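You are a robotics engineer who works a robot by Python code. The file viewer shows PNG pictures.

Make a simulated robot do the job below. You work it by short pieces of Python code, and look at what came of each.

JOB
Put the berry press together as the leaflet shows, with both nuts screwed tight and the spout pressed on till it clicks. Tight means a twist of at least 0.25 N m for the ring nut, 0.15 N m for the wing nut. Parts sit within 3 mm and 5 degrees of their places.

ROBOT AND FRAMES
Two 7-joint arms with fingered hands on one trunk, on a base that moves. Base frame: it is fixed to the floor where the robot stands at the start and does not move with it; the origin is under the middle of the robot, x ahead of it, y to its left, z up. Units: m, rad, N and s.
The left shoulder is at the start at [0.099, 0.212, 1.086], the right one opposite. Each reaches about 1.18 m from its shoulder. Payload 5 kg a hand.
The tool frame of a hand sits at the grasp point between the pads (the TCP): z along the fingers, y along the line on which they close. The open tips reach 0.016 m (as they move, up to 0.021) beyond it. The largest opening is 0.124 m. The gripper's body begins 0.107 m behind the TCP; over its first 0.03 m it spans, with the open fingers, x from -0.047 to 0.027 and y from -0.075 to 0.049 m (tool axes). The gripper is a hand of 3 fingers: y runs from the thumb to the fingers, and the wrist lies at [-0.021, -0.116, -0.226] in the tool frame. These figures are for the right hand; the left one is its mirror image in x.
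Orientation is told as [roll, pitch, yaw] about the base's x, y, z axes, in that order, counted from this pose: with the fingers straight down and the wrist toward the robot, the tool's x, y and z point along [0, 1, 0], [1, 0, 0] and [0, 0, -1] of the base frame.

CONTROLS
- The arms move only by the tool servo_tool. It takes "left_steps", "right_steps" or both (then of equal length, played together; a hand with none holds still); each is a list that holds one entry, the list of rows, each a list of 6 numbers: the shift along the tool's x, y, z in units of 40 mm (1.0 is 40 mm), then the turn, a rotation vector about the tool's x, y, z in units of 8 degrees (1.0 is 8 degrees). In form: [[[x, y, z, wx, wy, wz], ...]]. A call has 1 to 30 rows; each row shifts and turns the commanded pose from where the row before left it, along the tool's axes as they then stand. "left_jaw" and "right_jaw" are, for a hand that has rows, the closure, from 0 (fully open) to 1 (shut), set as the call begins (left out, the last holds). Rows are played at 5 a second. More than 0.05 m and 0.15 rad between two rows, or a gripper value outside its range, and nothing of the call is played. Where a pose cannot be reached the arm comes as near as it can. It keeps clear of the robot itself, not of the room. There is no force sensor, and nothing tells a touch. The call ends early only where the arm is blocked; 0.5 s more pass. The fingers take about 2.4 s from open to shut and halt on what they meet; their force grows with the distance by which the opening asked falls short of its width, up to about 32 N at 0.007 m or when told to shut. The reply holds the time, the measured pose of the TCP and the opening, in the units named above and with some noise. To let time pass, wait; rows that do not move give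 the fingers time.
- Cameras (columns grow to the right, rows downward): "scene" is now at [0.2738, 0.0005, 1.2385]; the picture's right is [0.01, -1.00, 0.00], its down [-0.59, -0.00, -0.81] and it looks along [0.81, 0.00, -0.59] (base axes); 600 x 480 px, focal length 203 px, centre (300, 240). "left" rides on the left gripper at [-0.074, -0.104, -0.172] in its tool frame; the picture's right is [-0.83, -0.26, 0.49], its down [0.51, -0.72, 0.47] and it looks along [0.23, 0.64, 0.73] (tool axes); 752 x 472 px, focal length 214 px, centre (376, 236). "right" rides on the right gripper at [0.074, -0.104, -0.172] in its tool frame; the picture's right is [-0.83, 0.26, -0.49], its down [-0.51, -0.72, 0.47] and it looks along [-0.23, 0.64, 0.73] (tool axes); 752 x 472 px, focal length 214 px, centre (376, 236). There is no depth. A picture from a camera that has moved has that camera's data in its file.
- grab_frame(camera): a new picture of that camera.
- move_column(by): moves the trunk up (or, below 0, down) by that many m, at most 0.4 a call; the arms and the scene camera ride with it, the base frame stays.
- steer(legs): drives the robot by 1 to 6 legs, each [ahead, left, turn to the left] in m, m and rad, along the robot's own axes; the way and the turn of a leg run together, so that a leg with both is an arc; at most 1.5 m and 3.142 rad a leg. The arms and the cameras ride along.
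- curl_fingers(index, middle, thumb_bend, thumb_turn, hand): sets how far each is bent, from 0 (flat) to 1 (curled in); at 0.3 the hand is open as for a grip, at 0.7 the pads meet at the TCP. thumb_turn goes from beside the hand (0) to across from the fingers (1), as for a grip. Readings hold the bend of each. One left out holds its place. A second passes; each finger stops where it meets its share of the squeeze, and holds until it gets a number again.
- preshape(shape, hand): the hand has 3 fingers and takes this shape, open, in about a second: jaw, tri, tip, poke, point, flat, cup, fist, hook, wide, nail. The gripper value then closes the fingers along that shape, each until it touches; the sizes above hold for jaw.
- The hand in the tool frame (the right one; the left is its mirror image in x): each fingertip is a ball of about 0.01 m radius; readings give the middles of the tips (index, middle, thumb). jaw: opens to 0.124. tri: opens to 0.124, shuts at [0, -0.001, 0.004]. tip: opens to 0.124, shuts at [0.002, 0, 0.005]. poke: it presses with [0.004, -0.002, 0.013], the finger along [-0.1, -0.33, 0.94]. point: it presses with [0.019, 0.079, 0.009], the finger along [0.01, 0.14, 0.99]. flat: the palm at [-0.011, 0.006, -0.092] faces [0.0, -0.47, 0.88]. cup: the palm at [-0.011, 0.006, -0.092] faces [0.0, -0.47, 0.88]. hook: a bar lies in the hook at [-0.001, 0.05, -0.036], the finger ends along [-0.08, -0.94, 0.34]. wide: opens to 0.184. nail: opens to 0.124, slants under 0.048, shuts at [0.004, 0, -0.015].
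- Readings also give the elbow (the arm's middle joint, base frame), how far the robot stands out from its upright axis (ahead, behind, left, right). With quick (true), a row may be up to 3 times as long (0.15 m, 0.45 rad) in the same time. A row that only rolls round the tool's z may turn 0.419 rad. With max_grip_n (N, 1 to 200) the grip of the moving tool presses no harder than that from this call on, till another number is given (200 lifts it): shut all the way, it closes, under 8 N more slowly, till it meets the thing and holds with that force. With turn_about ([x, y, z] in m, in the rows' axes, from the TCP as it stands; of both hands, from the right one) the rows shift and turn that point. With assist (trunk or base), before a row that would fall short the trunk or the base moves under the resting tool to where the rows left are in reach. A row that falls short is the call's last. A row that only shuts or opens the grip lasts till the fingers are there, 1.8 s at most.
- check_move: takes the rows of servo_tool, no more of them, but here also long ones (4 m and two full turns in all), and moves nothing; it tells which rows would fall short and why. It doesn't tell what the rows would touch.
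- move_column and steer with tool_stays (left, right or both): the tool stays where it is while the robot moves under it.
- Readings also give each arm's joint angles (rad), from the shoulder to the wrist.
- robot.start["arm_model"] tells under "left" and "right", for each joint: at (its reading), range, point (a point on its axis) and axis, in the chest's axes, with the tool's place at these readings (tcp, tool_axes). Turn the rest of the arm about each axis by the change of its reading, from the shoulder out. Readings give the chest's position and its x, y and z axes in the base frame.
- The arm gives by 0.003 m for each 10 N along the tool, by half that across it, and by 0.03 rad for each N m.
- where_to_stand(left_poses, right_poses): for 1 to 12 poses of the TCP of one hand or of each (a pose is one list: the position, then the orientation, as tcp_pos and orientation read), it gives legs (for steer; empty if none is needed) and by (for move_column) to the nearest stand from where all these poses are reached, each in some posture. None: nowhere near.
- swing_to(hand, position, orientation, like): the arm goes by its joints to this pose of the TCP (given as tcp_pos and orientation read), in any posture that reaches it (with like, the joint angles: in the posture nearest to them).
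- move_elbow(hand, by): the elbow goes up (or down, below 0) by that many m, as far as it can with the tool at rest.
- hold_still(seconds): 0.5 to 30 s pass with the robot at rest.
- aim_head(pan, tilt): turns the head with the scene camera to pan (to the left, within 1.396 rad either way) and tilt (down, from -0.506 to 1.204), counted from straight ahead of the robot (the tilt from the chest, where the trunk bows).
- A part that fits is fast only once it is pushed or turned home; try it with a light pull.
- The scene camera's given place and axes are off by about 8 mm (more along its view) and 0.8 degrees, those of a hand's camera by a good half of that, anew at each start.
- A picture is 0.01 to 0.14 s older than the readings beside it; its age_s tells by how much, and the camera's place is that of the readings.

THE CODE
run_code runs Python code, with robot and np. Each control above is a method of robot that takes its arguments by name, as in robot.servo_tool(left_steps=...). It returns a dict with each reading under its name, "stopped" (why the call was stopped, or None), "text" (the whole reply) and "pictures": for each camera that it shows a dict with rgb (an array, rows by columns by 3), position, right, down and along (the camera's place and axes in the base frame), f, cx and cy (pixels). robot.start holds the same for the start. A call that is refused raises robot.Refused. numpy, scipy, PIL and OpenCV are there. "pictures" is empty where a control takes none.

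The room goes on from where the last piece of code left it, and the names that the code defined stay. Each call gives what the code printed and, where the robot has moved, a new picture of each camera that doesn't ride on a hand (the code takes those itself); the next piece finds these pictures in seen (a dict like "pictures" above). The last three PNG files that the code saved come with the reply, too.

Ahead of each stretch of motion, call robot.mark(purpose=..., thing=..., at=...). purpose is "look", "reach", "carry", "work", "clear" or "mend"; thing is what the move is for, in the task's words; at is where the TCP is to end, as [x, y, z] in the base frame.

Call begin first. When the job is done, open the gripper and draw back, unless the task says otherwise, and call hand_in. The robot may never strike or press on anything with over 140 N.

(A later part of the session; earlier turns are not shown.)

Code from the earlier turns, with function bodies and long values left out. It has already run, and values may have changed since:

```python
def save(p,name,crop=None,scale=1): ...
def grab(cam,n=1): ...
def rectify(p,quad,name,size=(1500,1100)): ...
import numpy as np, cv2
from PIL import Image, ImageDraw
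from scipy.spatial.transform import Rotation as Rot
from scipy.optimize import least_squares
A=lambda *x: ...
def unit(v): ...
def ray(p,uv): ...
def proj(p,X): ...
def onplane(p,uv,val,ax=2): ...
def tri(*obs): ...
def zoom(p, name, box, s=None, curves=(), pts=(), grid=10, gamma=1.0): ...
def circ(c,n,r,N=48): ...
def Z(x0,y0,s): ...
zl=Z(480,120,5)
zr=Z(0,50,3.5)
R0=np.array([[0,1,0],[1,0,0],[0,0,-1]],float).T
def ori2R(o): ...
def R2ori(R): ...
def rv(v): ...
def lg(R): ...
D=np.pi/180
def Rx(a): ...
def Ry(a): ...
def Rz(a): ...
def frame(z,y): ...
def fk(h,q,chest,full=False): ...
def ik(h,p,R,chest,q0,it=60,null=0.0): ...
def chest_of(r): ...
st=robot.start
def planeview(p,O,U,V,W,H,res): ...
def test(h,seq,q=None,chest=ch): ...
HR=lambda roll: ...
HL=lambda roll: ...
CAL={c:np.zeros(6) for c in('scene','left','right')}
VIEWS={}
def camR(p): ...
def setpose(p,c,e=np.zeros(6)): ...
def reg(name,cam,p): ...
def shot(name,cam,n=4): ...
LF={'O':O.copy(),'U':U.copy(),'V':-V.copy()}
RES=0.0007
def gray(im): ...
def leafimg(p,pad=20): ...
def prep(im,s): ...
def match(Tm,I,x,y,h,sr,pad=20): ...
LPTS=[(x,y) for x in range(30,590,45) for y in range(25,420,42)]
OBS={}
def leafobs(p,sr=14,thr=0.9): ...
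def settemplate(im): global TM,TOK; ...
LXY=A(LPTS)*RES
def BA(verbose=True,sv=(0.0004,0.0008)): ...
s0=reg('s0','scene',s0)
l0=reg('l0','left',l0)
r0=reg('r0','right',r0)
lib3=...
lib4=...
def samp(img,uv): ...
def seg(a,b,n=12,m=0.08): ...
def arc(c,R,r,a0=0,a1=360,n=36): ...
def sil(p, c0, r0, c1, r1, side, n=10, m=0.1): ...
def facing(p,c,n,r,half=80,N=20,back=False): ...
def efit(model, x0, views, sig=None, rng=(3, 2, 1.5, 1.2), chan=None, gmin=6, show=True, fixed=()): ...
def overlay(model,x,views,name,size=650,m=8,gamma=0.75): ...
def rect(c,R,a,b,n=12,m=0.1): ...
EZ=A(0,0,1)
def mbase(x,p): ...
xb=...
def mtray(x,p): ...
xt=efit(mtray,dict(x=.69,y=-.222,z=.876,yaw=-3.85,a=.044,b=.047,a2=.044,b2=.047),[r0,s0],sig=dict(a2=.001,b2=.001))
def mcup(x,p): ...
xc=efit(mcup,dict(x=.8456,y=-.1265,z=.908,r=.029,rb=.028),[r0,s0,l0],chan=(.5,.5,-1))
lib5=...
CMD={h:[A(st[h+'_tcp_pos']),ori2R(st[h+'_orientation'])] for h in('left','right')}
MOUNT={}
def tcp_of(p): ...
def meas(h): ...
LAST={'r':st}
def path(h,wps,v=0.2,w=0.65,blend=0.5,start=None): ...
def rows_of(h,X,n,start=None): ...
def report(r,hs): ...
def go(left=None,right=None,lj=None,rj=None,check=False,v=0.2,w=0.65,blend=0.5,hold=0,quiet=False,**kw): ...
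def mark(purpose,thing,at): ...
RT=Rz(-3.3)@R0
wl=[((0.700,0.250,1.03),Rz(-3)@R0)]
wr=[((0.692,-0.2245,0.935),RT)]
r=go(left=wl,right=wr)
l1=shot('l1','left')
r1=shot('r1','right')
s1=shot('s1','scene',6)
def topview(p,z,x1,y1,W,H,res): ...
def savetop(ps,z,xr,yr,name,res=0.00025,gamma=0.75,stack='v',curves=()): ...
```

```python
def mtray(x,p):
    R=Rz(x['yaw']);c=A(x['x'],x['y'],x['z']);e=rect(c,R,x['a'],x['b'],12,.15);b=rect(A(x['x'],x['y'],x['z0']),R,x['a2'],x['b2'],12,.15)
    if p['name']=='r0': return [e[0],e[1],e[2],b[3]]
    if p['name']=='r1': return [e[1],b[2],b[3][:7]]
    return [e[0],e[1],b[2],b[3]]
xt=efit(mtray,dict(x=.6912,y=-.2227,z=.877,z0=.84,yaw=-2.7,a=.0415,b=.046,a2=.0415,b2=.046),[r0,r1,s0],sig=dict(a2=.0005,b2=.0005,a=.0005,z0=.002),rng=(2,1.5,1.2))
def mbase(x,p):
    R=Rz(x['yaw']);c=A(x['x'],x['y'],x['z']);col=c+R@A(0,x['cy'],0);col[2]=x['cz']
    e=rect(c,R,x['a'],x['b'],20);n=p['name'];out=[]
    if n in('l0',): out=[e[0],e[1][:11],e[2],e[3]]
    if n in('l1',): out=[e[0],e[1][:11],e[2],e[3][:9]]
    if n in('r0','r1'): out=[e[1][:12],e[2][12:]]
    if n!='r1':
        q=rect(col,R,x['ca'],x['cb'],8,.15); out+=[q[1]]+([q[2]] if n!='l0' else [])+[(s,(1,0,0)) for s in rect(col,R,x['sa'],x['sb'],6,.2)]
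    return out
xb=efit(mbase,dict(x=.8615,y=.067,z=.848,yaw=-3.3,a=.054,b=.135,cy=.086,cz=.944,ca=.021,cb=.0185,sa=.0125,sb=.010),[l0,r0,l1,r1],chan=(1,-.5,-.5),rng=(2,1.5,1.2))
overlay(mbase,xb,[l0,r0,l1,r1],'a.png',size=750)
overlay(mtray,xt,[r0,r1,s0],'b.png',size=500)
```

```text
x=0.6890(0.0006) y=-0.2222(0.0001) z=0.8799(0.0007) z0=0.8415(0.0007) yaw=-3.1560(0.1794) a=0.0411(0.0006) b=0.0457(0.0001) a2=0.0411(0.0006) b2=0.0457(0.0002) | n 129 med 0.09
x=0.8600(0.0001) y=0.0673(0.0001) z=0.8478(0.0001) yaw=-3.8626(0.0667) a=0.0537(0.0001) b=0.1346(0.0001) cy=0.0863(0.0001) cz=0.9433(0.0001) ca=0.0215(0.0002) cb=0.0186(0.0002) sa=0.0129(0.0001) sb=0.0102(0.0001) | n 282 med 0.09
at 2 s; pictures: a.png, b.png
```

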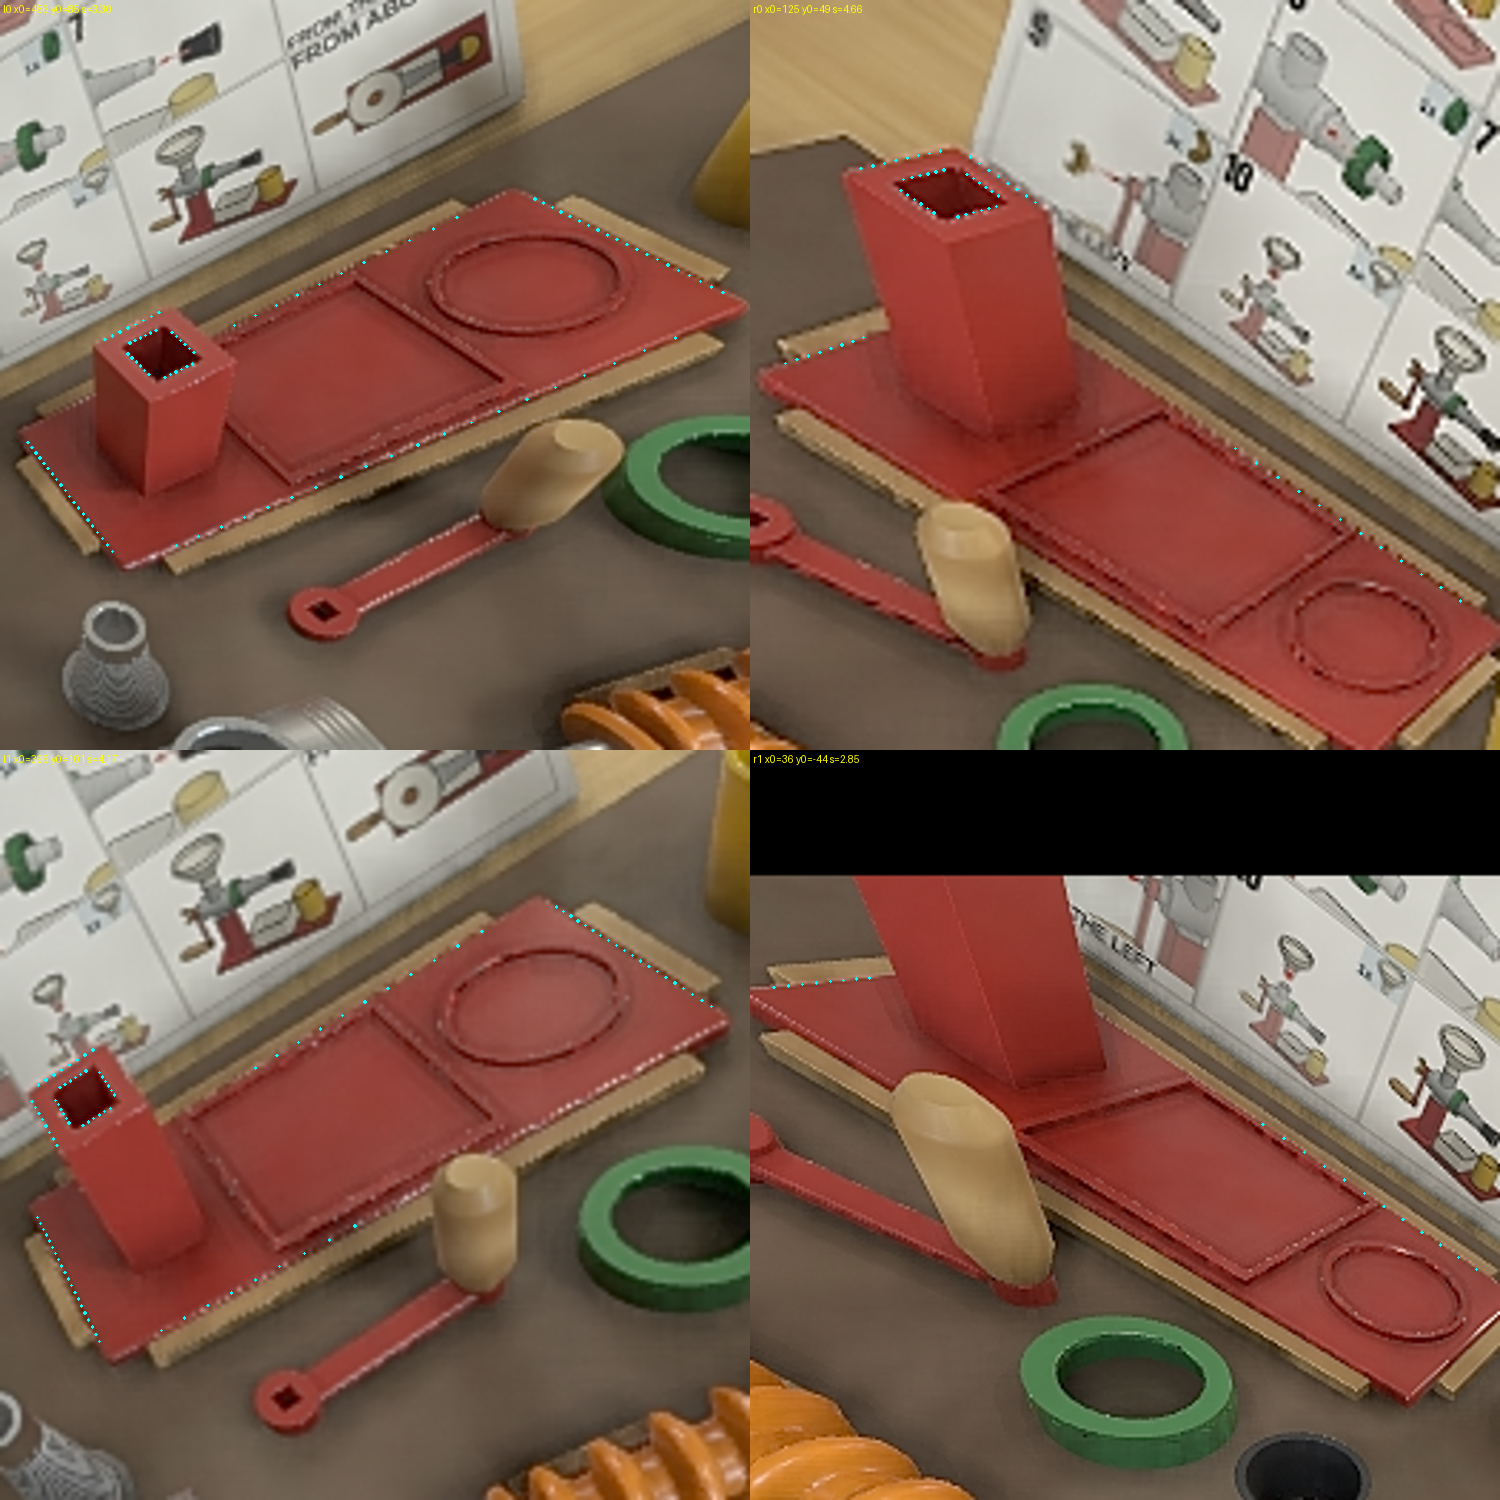

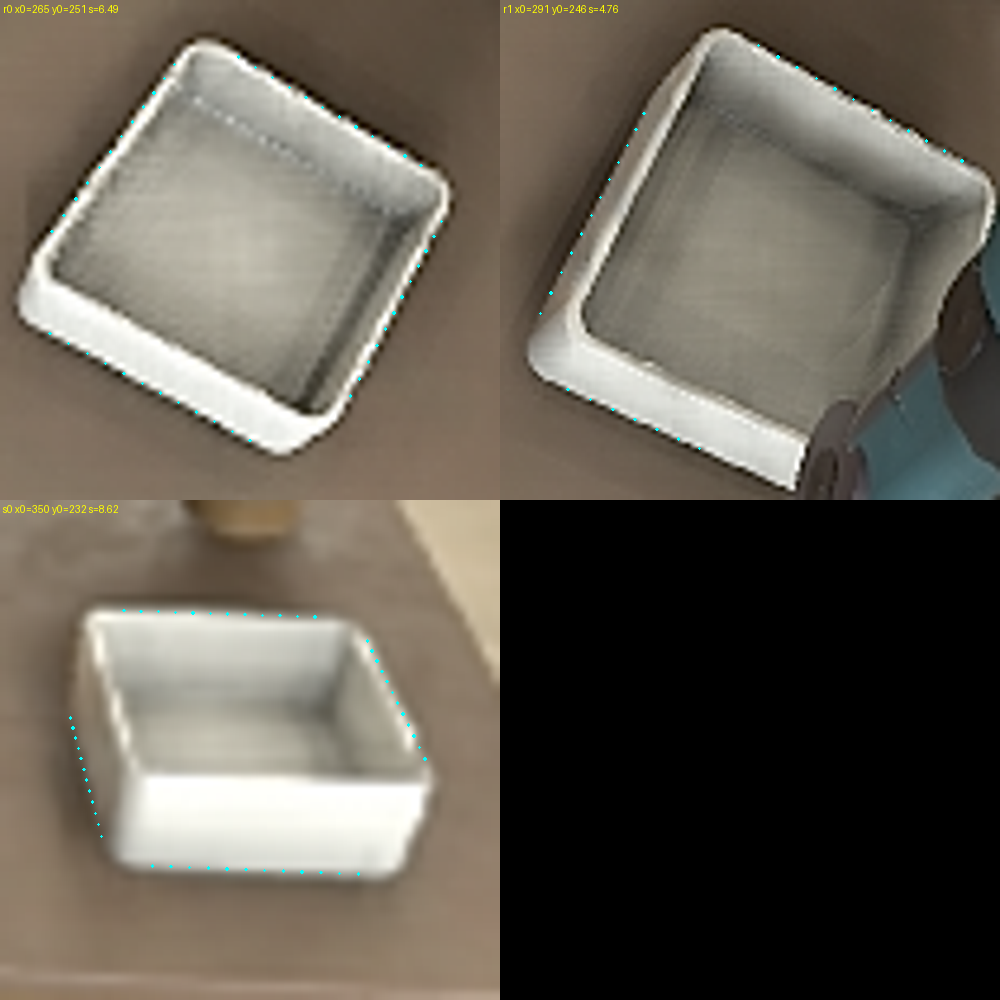

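```python
jaw=lambda w: float(np.clip(1-w/0.1237,0,1))
RP=Rz(-3.86); EX,EY=RP[:,0],RP[:,1]
mark('reach','tray',(0.6895,-0.2222,0.864))
go(right=[((0.6895,-0.2232,0.865),RT,0.12)],rj=jaw(0.108))
r=go(right=[],rj=1,max_grip_n=15); print(r['right_fingertips'],r['right_bend'])
r2=shot('r2','right')
mark('carry','tray',(0.860,0.0665,0.873))
go(right=[((0.6895,-0.2232,0.955),None),((0.860,0.0655,0.958),RP@R0),((0.860,0.0655,0.892),None,0.1)])
r3=shot('r3','right');l3=shot('l3','left')
save(r3,'a.png',None,1.8);zoom(l3,'b.png',(390,90,600,270))
```

```text
right tcp [ 0.6881 -0.2226  0.8657] err mm [-1.4  0.6  0.7] deg [-0.18 -0.08  0.07] w 0.1093 elbow [ 0.35 -0.6   0.97] q [ 1.7   1.01 -0.96  2.22 -2.27  1.58 -2.07] t 3.7
right tcp [ 0.688  -0.2227  0.8658] err mm [-1.5  0.5  0.8] deg [-0.16 -0.13  0.07] w 0.0797 elbow [ 0.35 -0.6   0.97] q [ 1.69  1.01 -0.96  2.22 -2.27  1.58 -2.07] t 5.8
[[0.0086, 0.0459, 0.0043], [-0.0154, 0.047, 0.0052], [-0.0002, -0.0532, 0.0041]] [0.47, 0.46, 0.43, 0.99]
right tcp [0.8584 0.0667 0.8918] err mm [-1.6  1.2 -0.2] deg [ 0.08 -0.07  0.15] w 0.0789 elbow [ 0.55 -0.33  0.98] q [ 1.95  0.31 -1.16  1.59 -2.43  1.65 -2.02] t 9.7
b.png box (390, 90, 600, 270) scale 6.667
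at 10 s; pictures: scene, a.png, b.png
```

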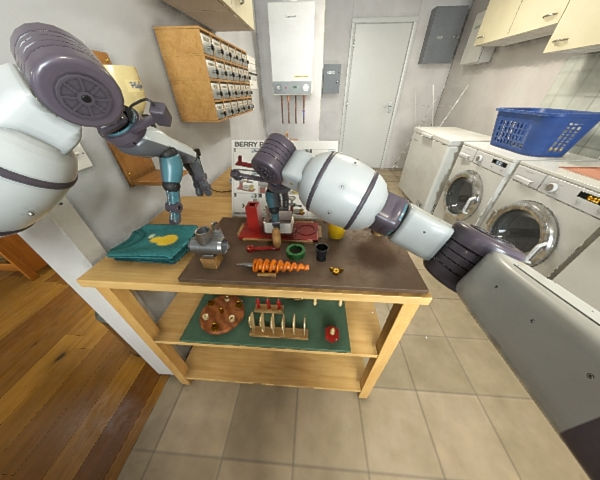

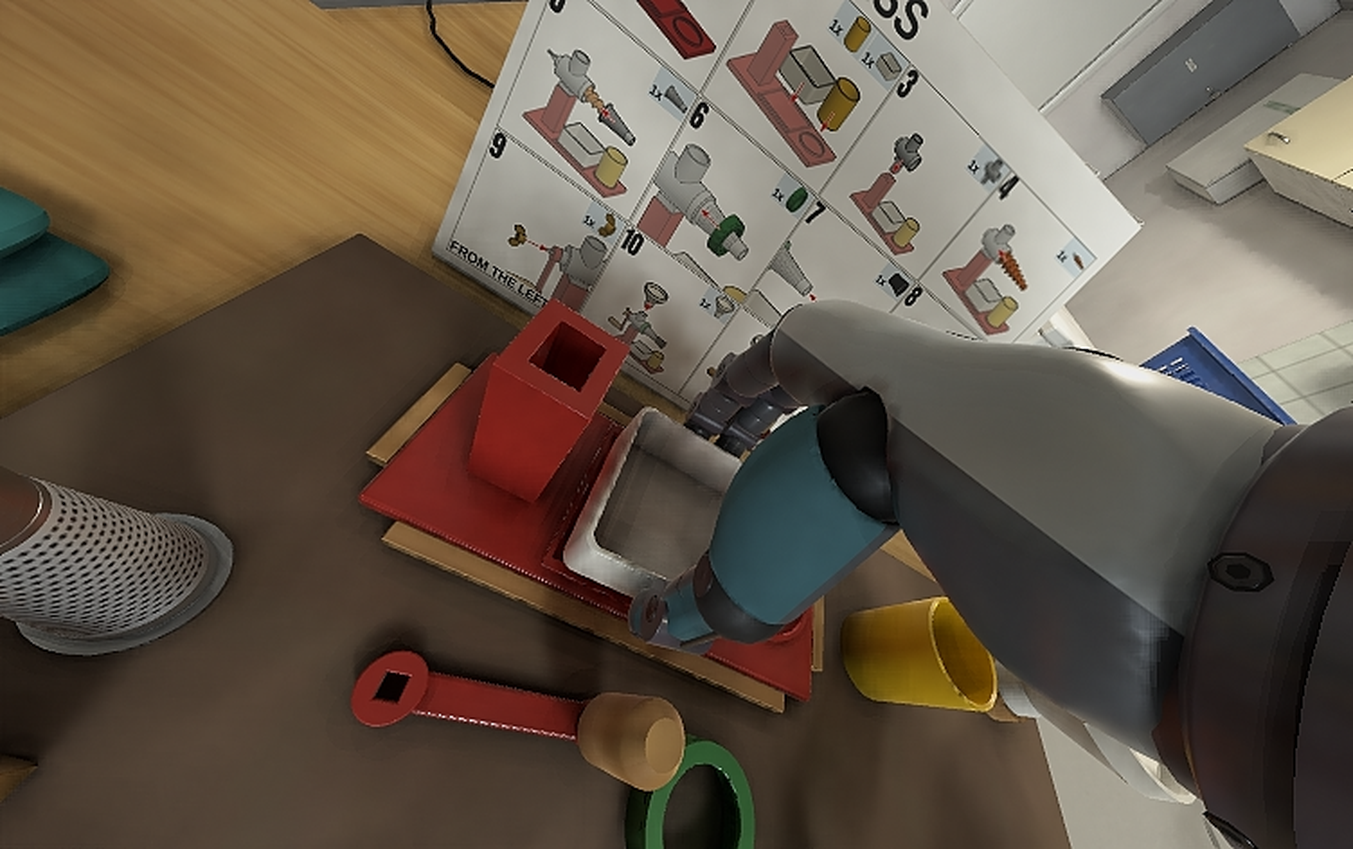

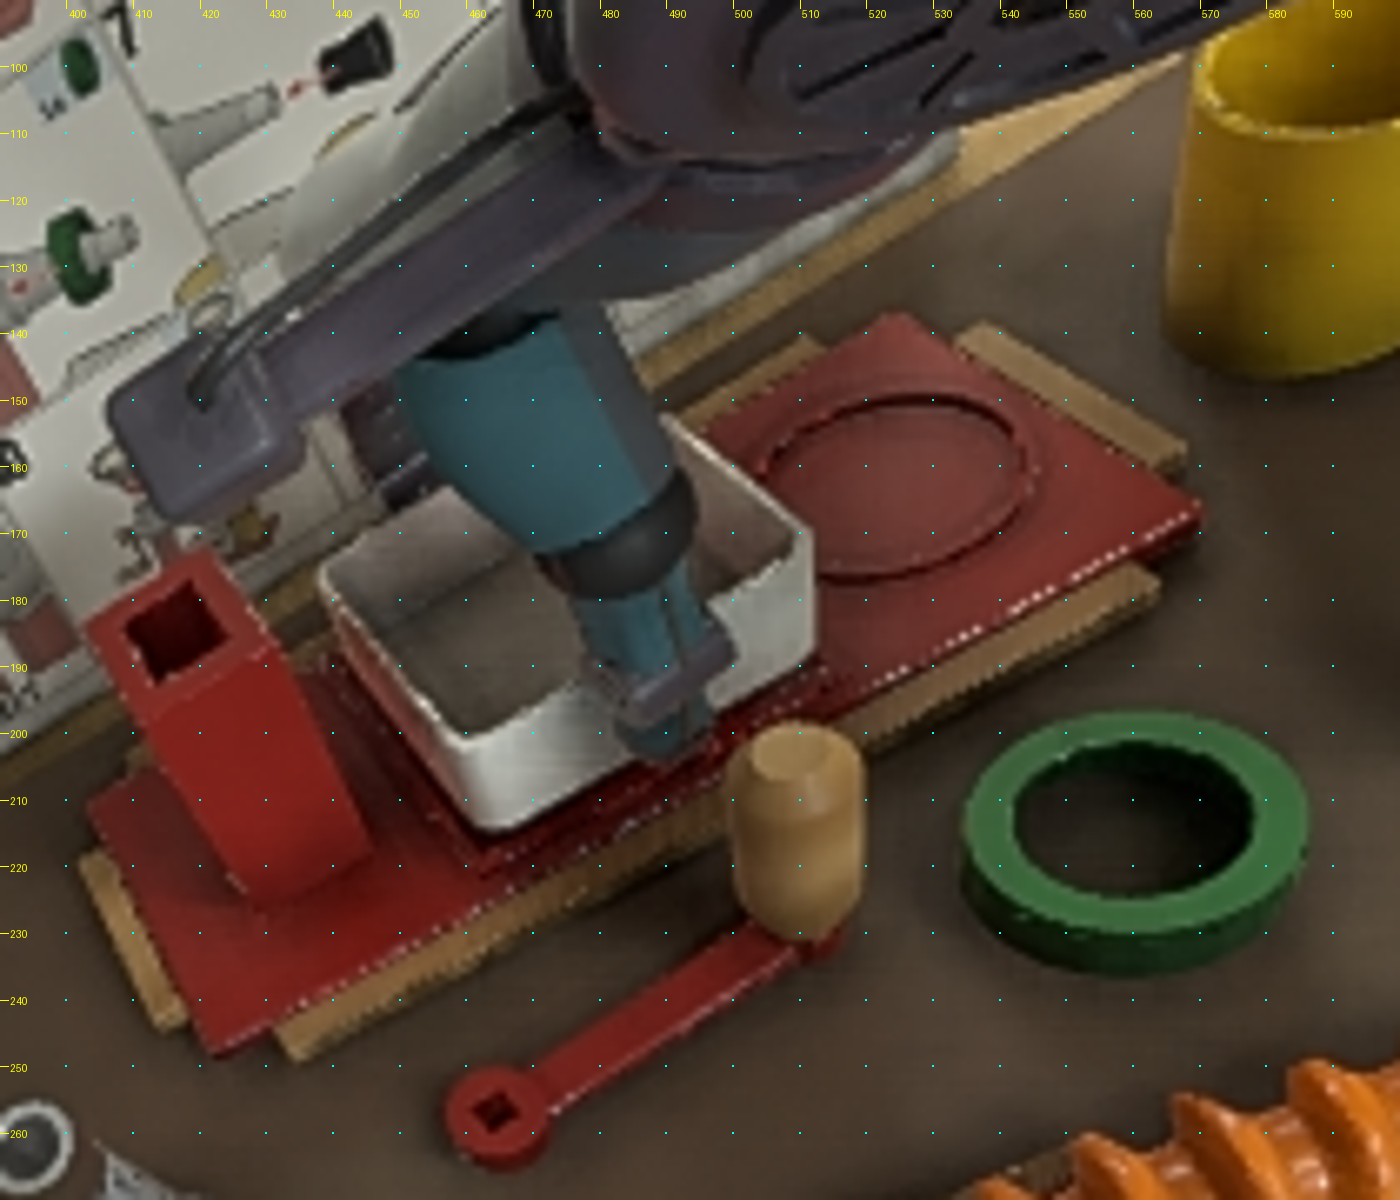

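```python
for p in(r2,r3,l3): print(leafobs(p,sr=12,thr=0.9))
info=BA(sv=(0.0004,0.0012))
def mtray2(x,p):
    R=Rz(x['yaw'])@Rx(x['rx'])@Ry(x['ry']);c=A(x['x'],x['y'],x['z0']);e=rect(c+R[:,2]*x['h'],R,x['a'],x['b'],16,.12);b=rect(c,R,x['a'],x['b'],16,.12)
    if p['name']=='r3': return [e[1][8:],b[2],b[3][:6]]
    return [e[0][:10],e[1][11:],b[2][6:],b[3][:5],b[3][-4:]]
xt=efit(mtray2,dict(x=.857,y=.0667,z0=.8665,h=.038,yaw=-3.86,rx=0,ry=0,a=.0405,b=.0455),[r3,l3],sig=dict(a=.0005,b=.0005,h=.001,rx=1,ry=1),rng=(3,2,1.5,1.2),chan=(0,.5,.5))
overlay(mtray2,xt,[r3,l3],'a.png',size=700)
savetop([l1,r1,r3],0.8505,(0.80,0.925),(-0.08,0.22),'b.png',gamma=0.6,curves=rect(A(.8600,.0665,.85),RP,.0435,.0485,2,0)+[circ(A(.854,-.0255,.85),EZ,.03)])
```

```text
20
45
62
scene [  6.3   1.6 -15.3 -10.7   0.7   3.3] +- [2.4 2.5 3.1 2.7 2.2 2. ]
left [ 0.2 -1.1  2.1 -6.2 -0.8  1.2] +- [2.1 2.1 3.1 2.3 1.6 2. ]
right [-2.7  0.6  5.  -1.9 -3.5 -0.8] +- [2.1 2.1 3.  2.  1.9 1.5]
s0 93 rms 0.10 13 rms 0.28 [-0.2 -0.   0.1  0.2  0.1  0. ]
l0 98 rms 0.04 11 rms 0.14 [-0.5 -0.   0.1 -0.5  0.6 -0.5]
r0 83 rms 0.06 12 rms 0.27 [-0.3  0.2  0.3  0.7 -0.6  1.4]
l1 96 rms 0.04 0  [ 0.4  0.2 -0.1  0.8 -0.5  1.1]
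r1 40 rms 0.08 0  [ 0.3  0.  -0.4 -0.8  1.1 -0.5]
s1 89 rms 0.10 0  [ 0.2  0.  -0.  -0.2  0.1 -0. ]
r2 20 rms 0.37 0  [-0.1 -0.   0.2  0.6 -0.6 -0.4]
r3 45 rms 0.09 0  [ 0.1 -0.2 -0.  -0.4  0.4 -0.4]
l3 62 rms 0.05 0  [ 0.1 -0.1 -0.  -0.1  0.2 -0.4]
x=0.8590(0.0007) y=0.0646(0.0004) z0=0.8551(0.0012) h=0.0420(0.0014) yaw=-2.9268(0.3182) rx=0.5553(0.6405) ry=-0.8040(1.2295) a=0.0405(0.0005) b=0.0464(0.0003) | n 65 med 0.08
at 10 s; pictures: a.png, b.png
```

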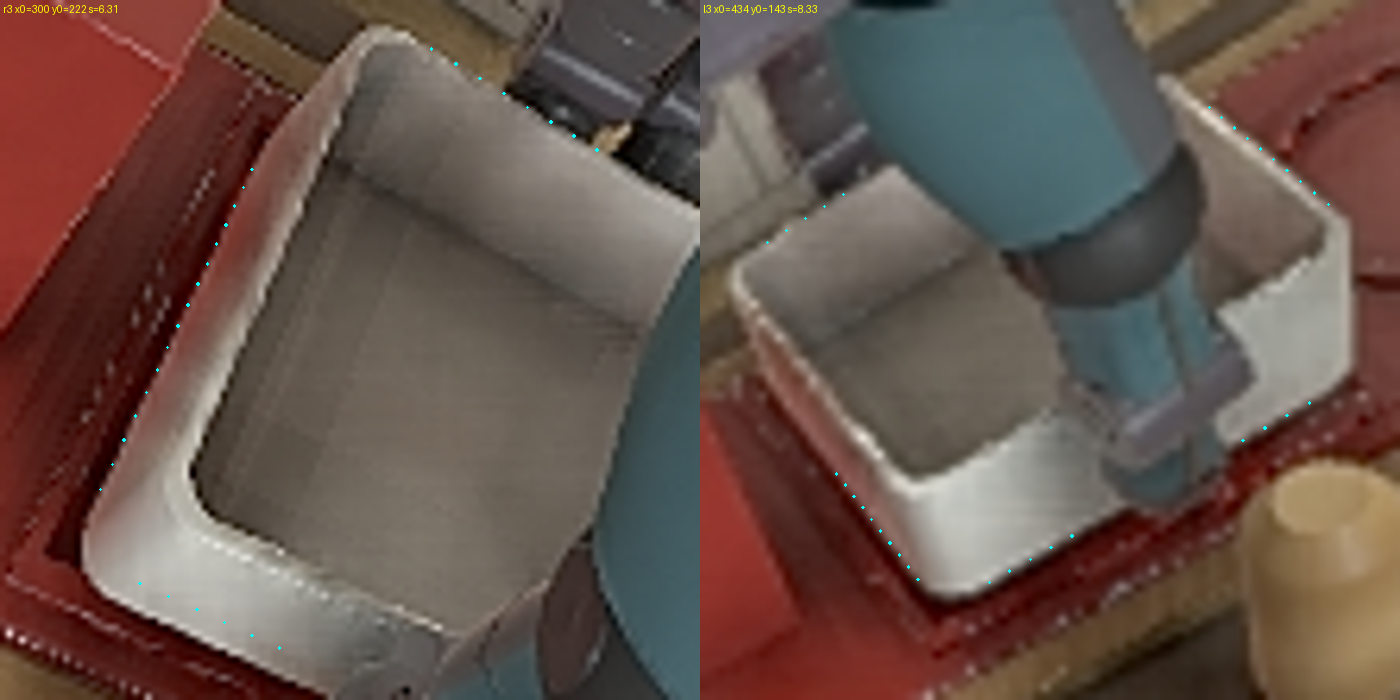

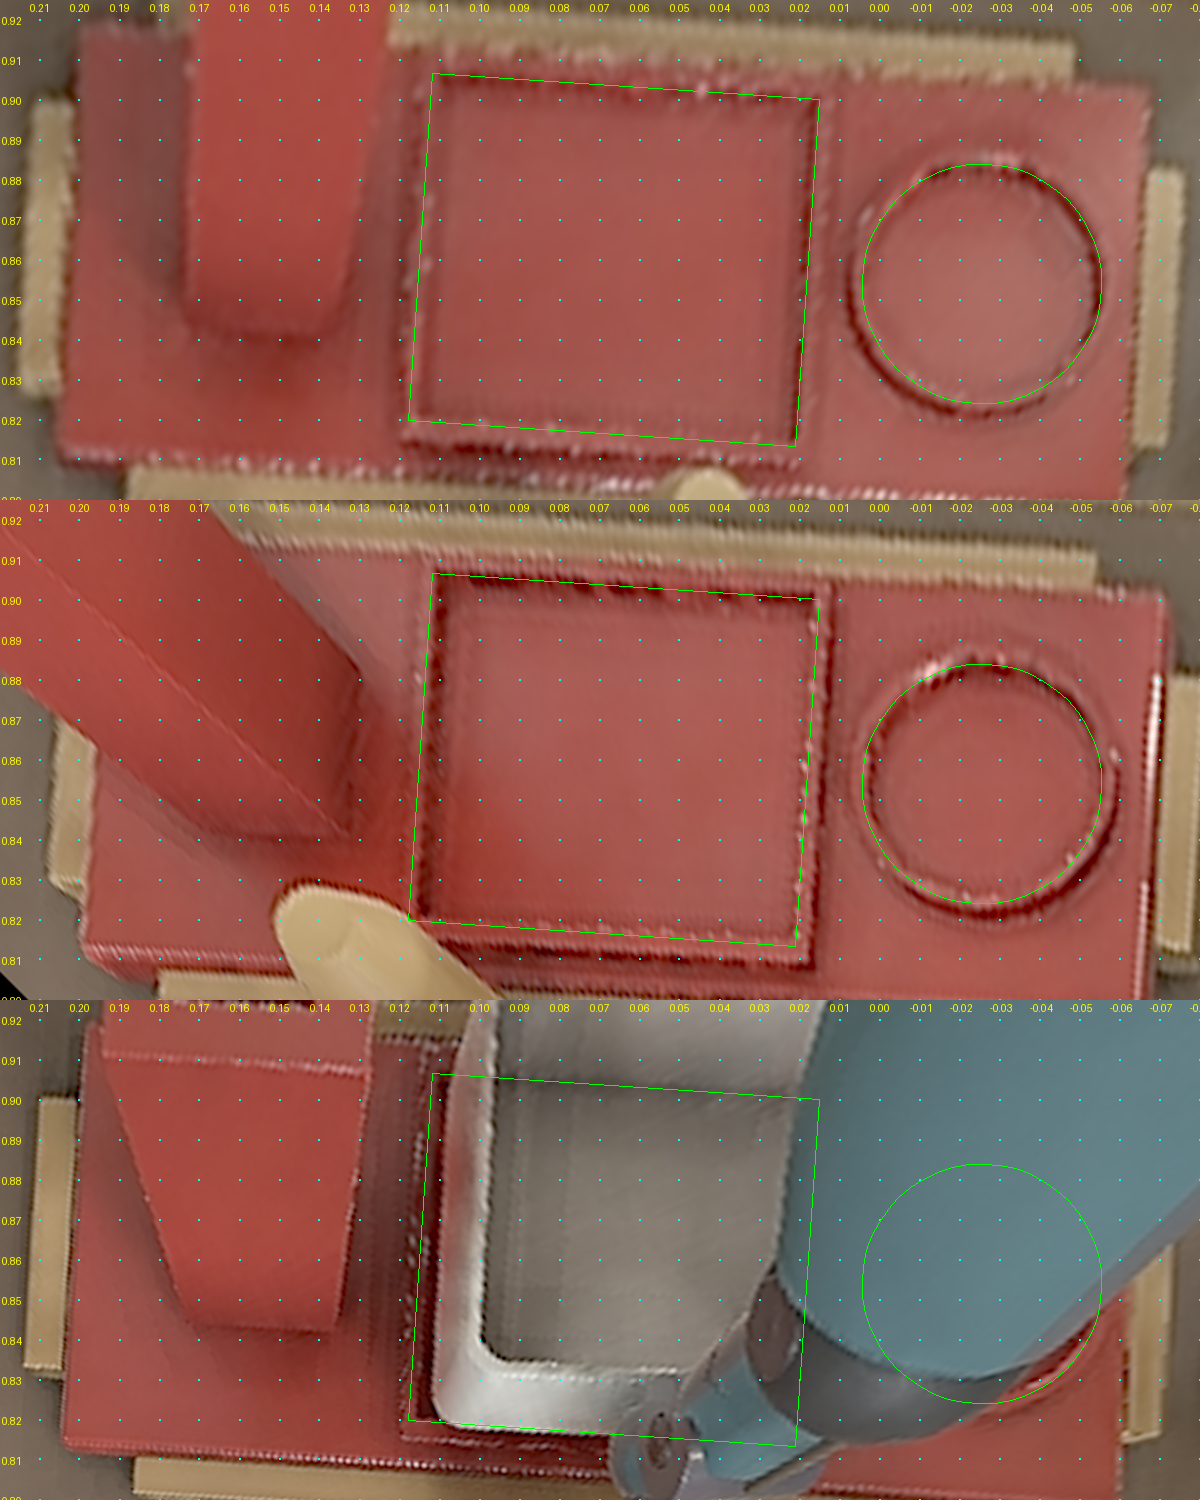

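```python
savetop([l0,l1,r3],0.846,(0.785,0.985),(-0.10,0.32),'a.png',gamma=0.6,res=0.0004)
zoom(r3,'b.png',(190,150,400,340),gamma=0.6)
```

```text
b.png box (190, 150, 400, 340) scale 6.316
at 10 s; pictures: a.png, b.png
```

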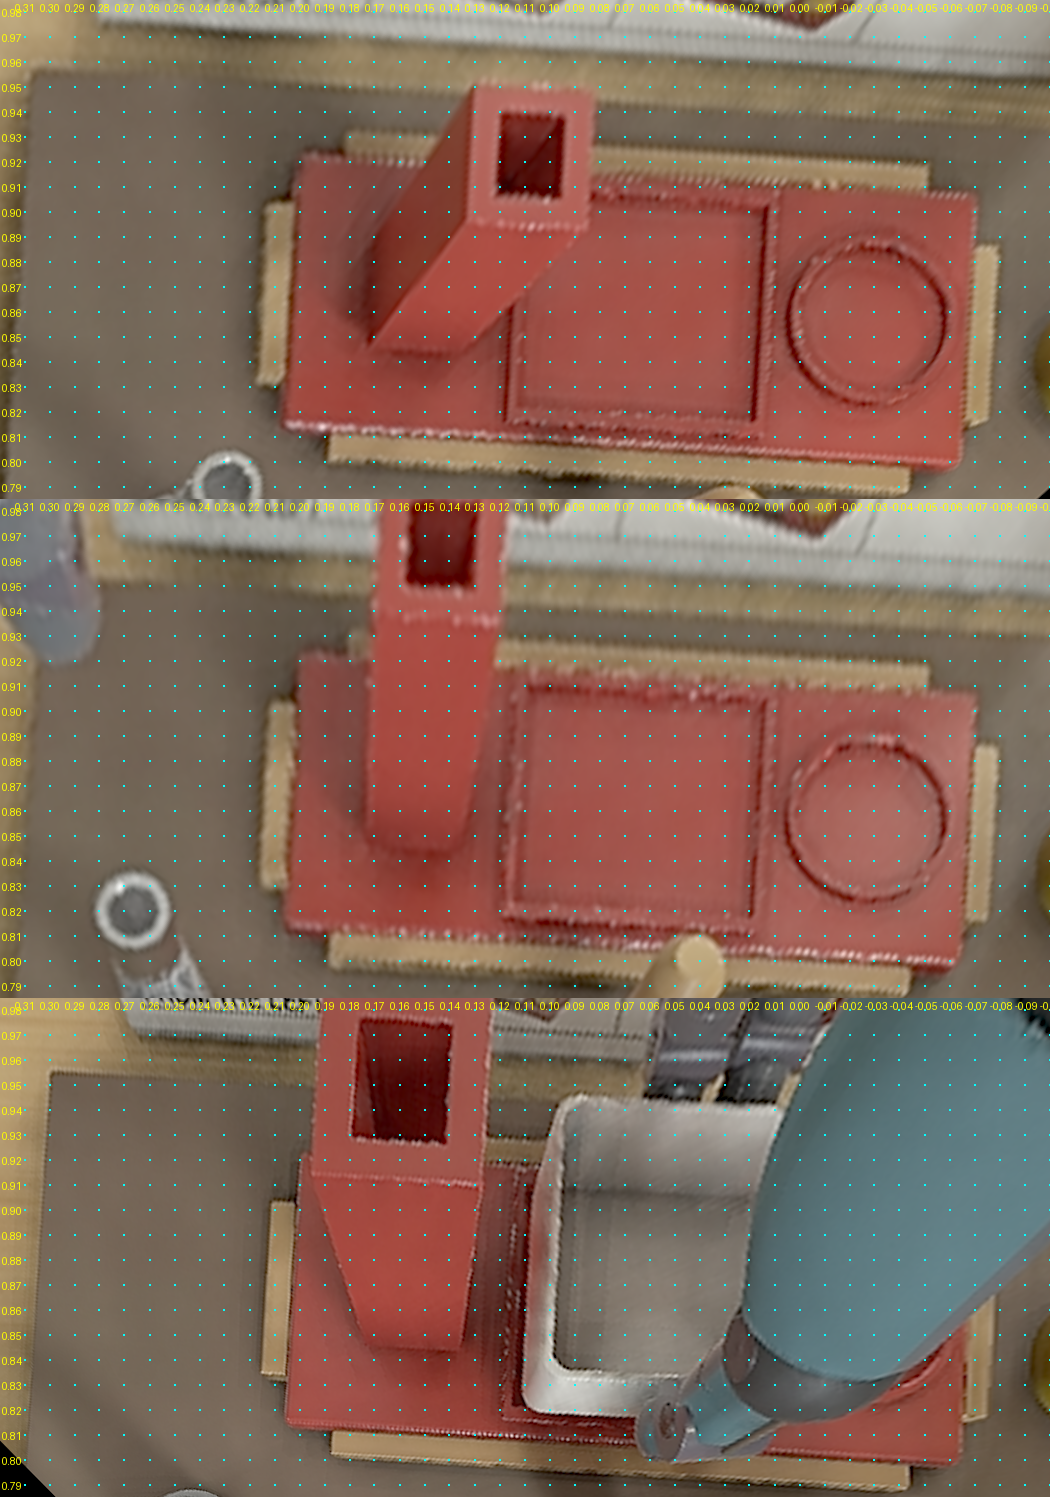

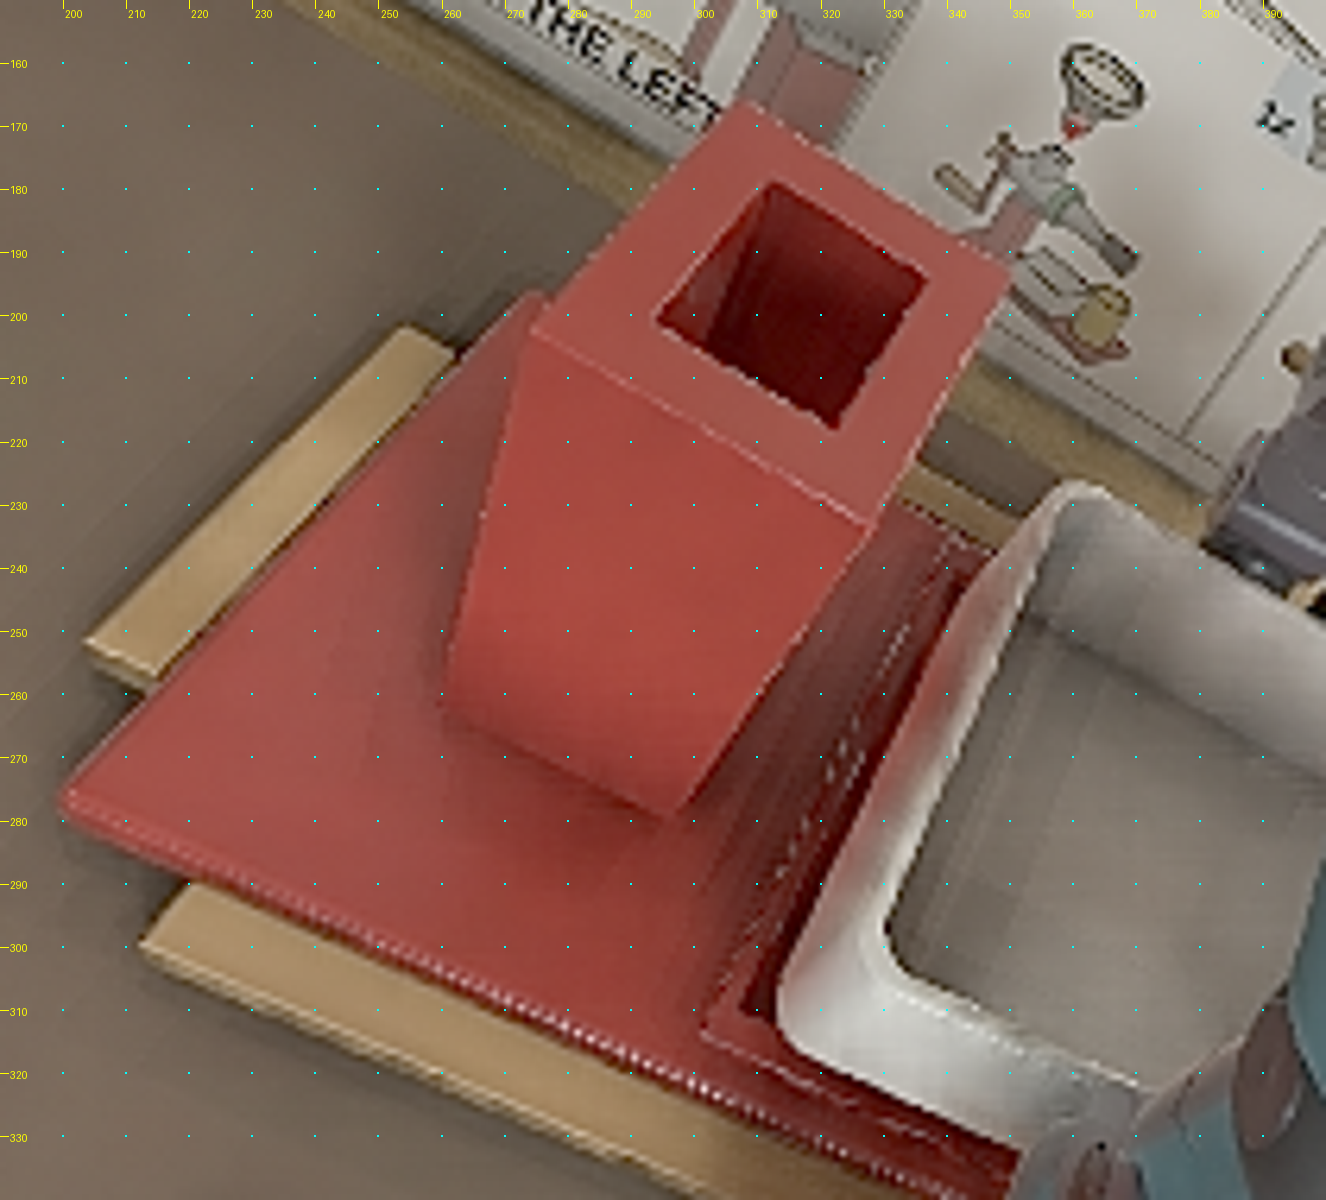

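```python
lib6=r'''
SP=dict(x=.8605,y=.0675,yaw=-3.86,a=.054,b=.135,zt=.8465,mz=.8385,cy=.0863,cz=.942,ca=.0215,cb=.0186,sa=.0129,sb=.0102,
 kx=.8605,ky=.0675,kyaw=-3.86,kz=.8445,k1=.0555,k2=.0645,kl=.116,k3=.1365,k4=.1455,ks=.035,
 mx0=.633,mx1=.9565,my1=.2985,my0=-.355,myaw=-3.86,tz=.830)
def boxes(s):
    R=Rz(s['yaw']);c=A(s['x'],s['y'],0);K=Rz(s['kyaw']);k=A(s['kx'],s['ky'],0);M=Rz(s['myaw']);m=A(s['mx1'],s['my1'],0)
    return [('red',c,R,(-s['a'],-s['b'],s['mz']),(s['a'],s['b'],s['zt'])),
     ('red',c,R,(-s['ca'],s['cy']-s['cb'],s['zt']),(s['ca'],s['cy']+s['cb'],s['cz'])),
     ('wood',k,K,(s['k1'],-s['kl'],s['mz']),(s['k2'],s['kl'],s['kz'])),('wood',k,K,(-s['k2'],-s['kl'],s['mz']),(-s['k1'],s['kl'],s['kz'])),
     ('wood',k,K,(-s['ks'],s['k3'],s['mz']),(s['ks'],s['k4'],s['kz'])),('wood',k,K,(-s['ks'],-s['k4'],s['mz']),(s['ks'],-s['k3'],s['kz'])),
     ('mat',m,M,(s['mx0']-s['mx1'],s['my0']-s['my1'],s['tz']),(0,0,s['mz'])),
     ('slot',c,R,(-s['sa'],s['cy']-s['sb'],s['cz']-.02),(s['sa'],s['cy']+s['sb'],s['cz']))]
BITS=np.array([[i&1,(i>>1)&1,(i>>2)&1] for i in range(8)])
def verts(s): return np.vstack([c+np.where(BITS,hi,lo)@R.T for _,c,R,lo,hi in boxes(s)])
def hidden(o,X,bs):
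    h=np.zeros(len(X),bool)
    for kind,c,R,lo,hi in bs:
        if kind=='slot': continue
        oo=(o-c)@R;d=(X-o)@R;d[np.abs(d)<1e-9]=1e-9
        t1=(A(lo)-oo)/d;t2=(A(hi)-oo)/d;tn=np.minimum(t1,t2).max(1);tf=np.maximum(t1,t2).min(1)
        h|=(tf>tn+0.002)&(tn<0.992)&(tn>0)
    return h
def cls(c,cam):
    r,g,b=c[...,0]+1e-3,c[...,1]+1e-3,c[...,2]+1e-3
    red=(g/r<.55)&(b/r<.55)&(np.abs(g-b)/r<.13);br=(g/r>.62)&(g/r<.93)&(b/g<.93)&(b/g>.3)
    return red,br&(b/g<.72),br&(b/g>=.70)
EOBS={};USE={'slot':True}
def edgeobs(p,R_=2.5):
    bs=boxes(SP);Vv=verts(SP);o=p['position'];img=cv2.GaussianBlur(p['rgb'],(0,0),0.5);out=[]
    for bi,(kind,c,R,lo,hi) in enumerate(bs):
        if kind=='slot' and not p.get('slot',USE['slot']): continue
        oo=(o-c)@R;front=lambda ax,s:(oo[ax]>hi[ax]) if s else (oo[ax]<lo[ax])
        cen=Vv[8*bi:8*bi+8].mean(0) if kind!='slot' else Vv[8*bi+4:8*bi+8].mean(0)
        for ax in range(3):
            a1,a2=[k for k in range(3) if k!=ax]
            for s1 in(0,1):
                for s2 in(0,1):
                    if kind=='slot':
                        if ax==2 or s2==0: continue
                    elif front(a1,s1)==front(a2,s2): continue
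                    if ax!=2 and s2==0 and kind!='mat': continue
                    i=8*bi+(s1<<a1)+(s2<<a2);j=i+(1<<ax);a,b=Vv[i],Vv[j];Ln=np.linalg.norm(b-a)
                    n=int(Ln/(0.012 if kind=='mat' else 0.004 if kind!='slot' else 0.0025))
                    if n<3: continue
                    t=(np.arange(1,n-1)+.5)/n;X=a+np.outer(t,b-a);z=(X-o)@p['along'];uv=proj(p,X)
                    tg=proj(p,X+(b-a)*1e-3)-uv;tg/=np.linalg.norm(tg,axis=1)[:,None];nn=np.c_[-tg[:,1],tg[:,0]]
                    e=unit(b-a);w=(cen-a)-e*((cen-a)@e);nn*=-np.sign(((proj(p,X+w*1e-2)-uv)*nn).sum(1))[:,None]
                    ok=(z>.03)&(uv[:,0]>6)&(uv[:,1]>6)&(uv[:,0]<2*p['cx']-6)&(uv[:,1]<2*p['cy']-6)&~hidden(o,X,bs)
                    if not ok.any(): continue
                    t,uv,tg,nn=t[ok],uv[ok],tg[ok],nn[ok]
                    s=np.arange(-R_-2.5,R_+2.51,.125);I=sum(samp(img,uv[:,None]+s[None,:,None]*nn[:,None]+k*tg[:,None]) for k in(-1,0,1))/3
                    for k in range(len(t)):
                        g=np.linalg.norm(I[k,8:]-I[k,:-8],axis=1)[16:-16];ss=s[20:-20];m=(g*np.exp(-.3*(ss/R_)**2)).argmax()
                        if m in(0,len(g)-1) or g[m]<12: continue
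                        ci,co=I[k,m+20-17:m+20-11].mean(0),I[k,m+20+12:m+20+18].mean(0);ri,wi,mi=cls(ci,0);ro,wo,mo=cls(co,0)
                        good={'red':ri and (mo or wo or co.min()>90),'wood':wi and mo and ci[0]>1.2*co[0],'mat':mi and wo and co[0]>1.2*ci[0],'slot':ri and ro and co[0]>1.25*ci[0]}[kind]
                        if not good: continue
                        al=(I[k,m+20-12:m+20+13]-ci)@(co-ci)/((co-ci)@(co-ci));cr=np.where((al[:-1]<.5)&(al[1:]>=.5))[0]
                        if len(cr)!=1: continue
                        off=ss[m]+(cr[0]-12+(.5-al[cr[0]])/(al[cr[0]+1]-al[cr[0]]))*.125
                        out.append([i,j,t[k],*(uv[k]+off*nn[k]),*nn[k]])
    EOBS[p['name']]=A(out) if out else np.zeros((0,7));return len(out)
def skew(v):
    S=np.zeros(v.shape[:-1]+(3,3));S[...,0,1]=-v[...,2];S[...,0,2]=v[...,1];S[...,1,2]=-v[...,0];return S-np.swapaxes(S,-1,-2)
def pj(p,X):
    R=np.stack([p['right'],p['down'],p['along']],1);d=X-p['position'];Xc=d@R;z=Xc[:,2]
    P=np.zeros((len(X),2,3));P[:,0,0]=P[:,1,1]=p['f']/z;P[:,:,2]=-p['f']*Xc[:,:2]/z[:,None]**2
    JX=P@R.T
    return proj(p,X),JX,np.concatenate([-JX@p['R0'],P@skew(Xc)],2),np.concatenate([-JX,JX@skew(d)],2)
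SP0=dict(SP)
def BA2(verbose=True,sv=(0.0004,0.001),its=8,only=None):
    cams=['scene','left','right'];vs=[n for n in VIEWS if OBS.get(n) or len(EOBS.get(n,[]))];ks=sorted({k for n in vs for k in OBS.get(n,{})});ki={k:i for i,k in enumerate(ks)}
    sn=list(SP);o1=18;o2=o1+6*len(vs);o3=o2+3;o4=o3+2*len(ks);N=o4+len(sn);Nn=unit(np.cross(LF['U'],LF['V']));pl=np.zeros(3)
    sig={'scene':A(.006,.006,.009,.009,.009,.009),'left':A(.003,.003,.005,.005,.005,.005),'right':A(.003,.003,.005,.005,.005,.005)}
    for it in range(its):
        H=np.zeros((N,N));g=np.zeros(N);info={};V0=verts(SP);dV=np.stack([(verts({**SP,k:SP[k]+1e-5})-V0)/1e-5 for k in sn],2)
        xy=LXY[ks];XL=LF['O']+np.outer(xy[:,0],LF['U'])+np.outer(xy[:,1],LF['V'])+np.outer(pl[0]+xy@pl[1:],Nn)
        def add(J,r,s,idx):
            w=1/s**2/(1+(r/s/1.5)**2) if it>1 else 1/s**2/np.sqrt(1+(r/s/1.5)**2)
            H[np.ix_(idx,idx)]+=J.T@(J*w[:,None]);g[idx]+=J.T@(r*w)
        for i,n in enumerate(vs):
            p=VIEWS[n];c=cams.index(p['cam']);setpose(p,CAL[p['cam']],p['e']);ic=np.r_[6*c:6*c+6,o1+6*i:o1+6*i+6];o=OBS.get(n,{});r1=r2=np.zeros(0);f=1.6 if p['cam']=='scene' else 1
            if o:
                kk=np.array([ki[k] for k in o]);uv,JX,Jc,Je=pj(p,XL[kk]);r1=(uv-A(list(o.values()))).ravel();m=len(kk)
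                Jp=(JX@Nn)[:,:,None]*np.c_[np.ones(m),xy[kk]][:,None,:];Jk=np.zeros((m,2,m,2));Jk[np.arange(m),:,np.arange(m),:]=JX@np.c_[LF['U'],LF['V']]
                add(np.concatenate([Jc,Je,Jp,Jk.reshape(m,2,-1)],2).reshape(2*m,-1),r1,0.13*f,np.r_[ic,o2:o3,(o3+2*kk[:,None]+np.arange(2)).ravel()])
            E=EOBS.get(n,[])
            if len(E):
                a,b,t=E[:,0].astype(int),E[:,1].astype(int),E[:,2:3];uv,JX,Jc,Je=pj(p,V0[a]*(1-t)+V0[b]*t);nn=E[:,5:7];r2=((uv-E[:,3:5])*nn).sum(1)
                J=np.concatenate([Jc,Je,JX@(dV[a]*(1-t[:,:,None])+dV[b]*t[:,:,None])],2)
                add((J*nn[:,:,None]).sum(1),r2,0.3*f,np.r_[ic,o4:N])
            s=np.repeat(sv,3);ie=ic[6:];H[ie,ie]+=1/s**2;g[ie]+=p['e']/s**2;info[n]=(r1,r2)
        for j,c in enumerate(cams):
            ie=np.arange(6*j,6*j+6);H[ie,ie]+=1/sig[c]**2;g[ie]+=CAL[c]/sig[c]**2
        for j,k in enumerate(sn):
            s=3 if 'yaw' in k else .004;H[o4+j,o4+j]+=1/s**2;g[o4+j]+=(SP[k]-SP0[k])/s**2
        H+=1e-2*np.eye(N);dx=-np.linalg.solve(H,g)
        for j,c in enumerate(cams): CAL[c]=CAL[c]+dx[6*j:6*j+6]
        for i,n in enumerate(vs): VIEWS[n]['e']=VIEWS[n]['e']+dx[o1+6*i:o1+6*i+6]
        pl+=dx[o2:o3];LXY[ks]+=dx[o3:o4].reshape(-1,2)
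        for j,k in enumerate(sn): SP[k]+=dx[o4+j]
    for p in VIEWS.values(): setpose(p,CAL[p['cam']],p['e'])
    xy=LXY[ks];X=LF['O']+np.outer(xy[:,0],LF['U'])+np.outer(xy[:,1],LF['V'])+np.outer(pl[0]+xy@pl[1:],Nn)
    B=np.linalg.lstsq(np.c_[np.ones(len(ks)),A(LPTS)[ks]*RES],X,rcond=None)[0];LF['O'],LF['U'],LF['V']=B
    LXY[ks]=np.linalg.lstsq(B[1:].T,(X-B[0]).T,rcond=None)[0].T
    if verbose:
        sd=np.sqrt(np.diag(np.linalg.inv(H)))
        for j,c in enumerate(cams): print(c,np.round(CAL[c]*1000,1),'+-',np.round(sd[6*j:6*j+6]*1000,1))
        for n in (only or vs):
            if n in info:
                r1,r2=info[n];md=lambda r:np.median(np.abs(r)) if len(r) else 0
                print(n,len(r1)//2,'%.2f'%md(r1),len(r2),'%.2f'%md(r2),np.round(VIEWS[n]['e']*1000,1))
        print({k:round(v,4) for k,v in SP.items() if only is None or k in('x','y','yaw','zt','mz','cz')})
def addviews(*ps):
    for sr,R_ in((12,3),(6,2)):
        for p in ps: leafobs(p,sr=sr,thr=0.92);edgeobs(p,R_)
        BA2(verbose=sr==6,only=[p['name'] for p in ps])
def showE(p,name):
    im=Image.fromarray((255*(np.clip(p['rgb'],0,255)/255)**.7).astype(np.uint8)).resize((int(4*p['cx']),int(4*p['cy'])),Image.BICUBIC);d=ImageDraw.Draw(im)
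    for u,v in list(EOBS[p['name']][:,3:5])+list(OBS[p['name']].values()): d.ellipse([2*u-1,2*v-1,2*u+1,2*v+1],fill=(0,255,255))
    im.save(name)
'''
open('lib6.py','w').write(lib6); exec(lib6)
for it in range(3):
    for p in VIEWS.values(): leafobs(p,sr=6,thr=0.92); edgeobs(p,2.5)
    BA2(verbose=it==2)
showE(r3,'a.png');showE(l1,'b.png');showE(r1,'c.png')
```

```text
scene [  7.9   0.9 -18.9 -11.7  -1.2   6.3] +- [1.8 1.7 1.9 1.6 1.7 1.2]
left [ 0.8 -1.7 -1.9 -7.6 -2.9  3.9] +- [1.5 1.5 1.7 1.2 1.1 1.2]
right [-1.6  2.   2.2 -2.4 -5.8  1.4] +- [1.4 1.4 1.7 1.2 0.9 1. ]
s0 87 0.06 161 0.16 [-0.2 -0.   0.   0.1  0.1  0.1]
l0 98 0.03 204 0.10 [-0.6 -0.1  0.4 -0.5  0.3 -0.6]
r0 83 0.03 256 0.09 [-0.5  0.2  0.2  0.8 -0.4  0.7]
l1 96 0.03 254 0.14 [ 0.5  0.2 -0.2  0.8 -0.2  1.1]
r1 40 0.03 158 0.08 [ 0.4  0.  -0.9 -0.7  0.8 -0.3]
s1 85 0.06 174 0.20 [ 0.1  0.  -0.  -0.   0.1 -0.1]
r2 20 0.04 74 0.07 [-0.1  0.   0.1  0.2 -0.4  0.1]
r3 44 0.05 120 0.18 [ 0.1 -0.3  0.5 -0.1  0.1 -0.5]
l3 61 0.03 167 0.15 [ 0.1 -0.1 -0.2 -0.1  0.2 -0.4]
{'x': np.float64(0.8585), 'y': np.float64(0.0674), 'yaw': np.float64(-3.4951), 'a': np.float64(0.0551), 'b': np.float64(0.1367), 'zt': np.float64(0.847), 'mz': np.float64(0.8382), 'cy': np.float64(0.0858), 'cz': np.float64(0.9441), 'ca': np.float64(0.0216), 'cb': np.float64(0.019), 'sa': np.float64(0.013), 'sb': np.float64(0.0102), 'kx': np.float64(0.8597), 'ky': np.float64(0.0676), 'kyaw': np.float64(-3.6866), 'kz': np.float64(0.8472), 'k1': np.float64(0.0555), 'k2': np.float64(0.0637), 'kl': np.float64(0.116), 'k3': np.float64(0.1365), 'k4': np.float64(0.1461), 'ks': np.float64(0.035), 'mx0': np.float64(0.6348), 'mx1': np.float64(0.9633), 'my1': np.float64(0.3075), 'my0': np.float64(-0.3519), 'myaw': np.float64(-3.6681), 'tz': np.float64(0.8258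)}
at 10 s; pictures: a.png, b.png, c.png
```

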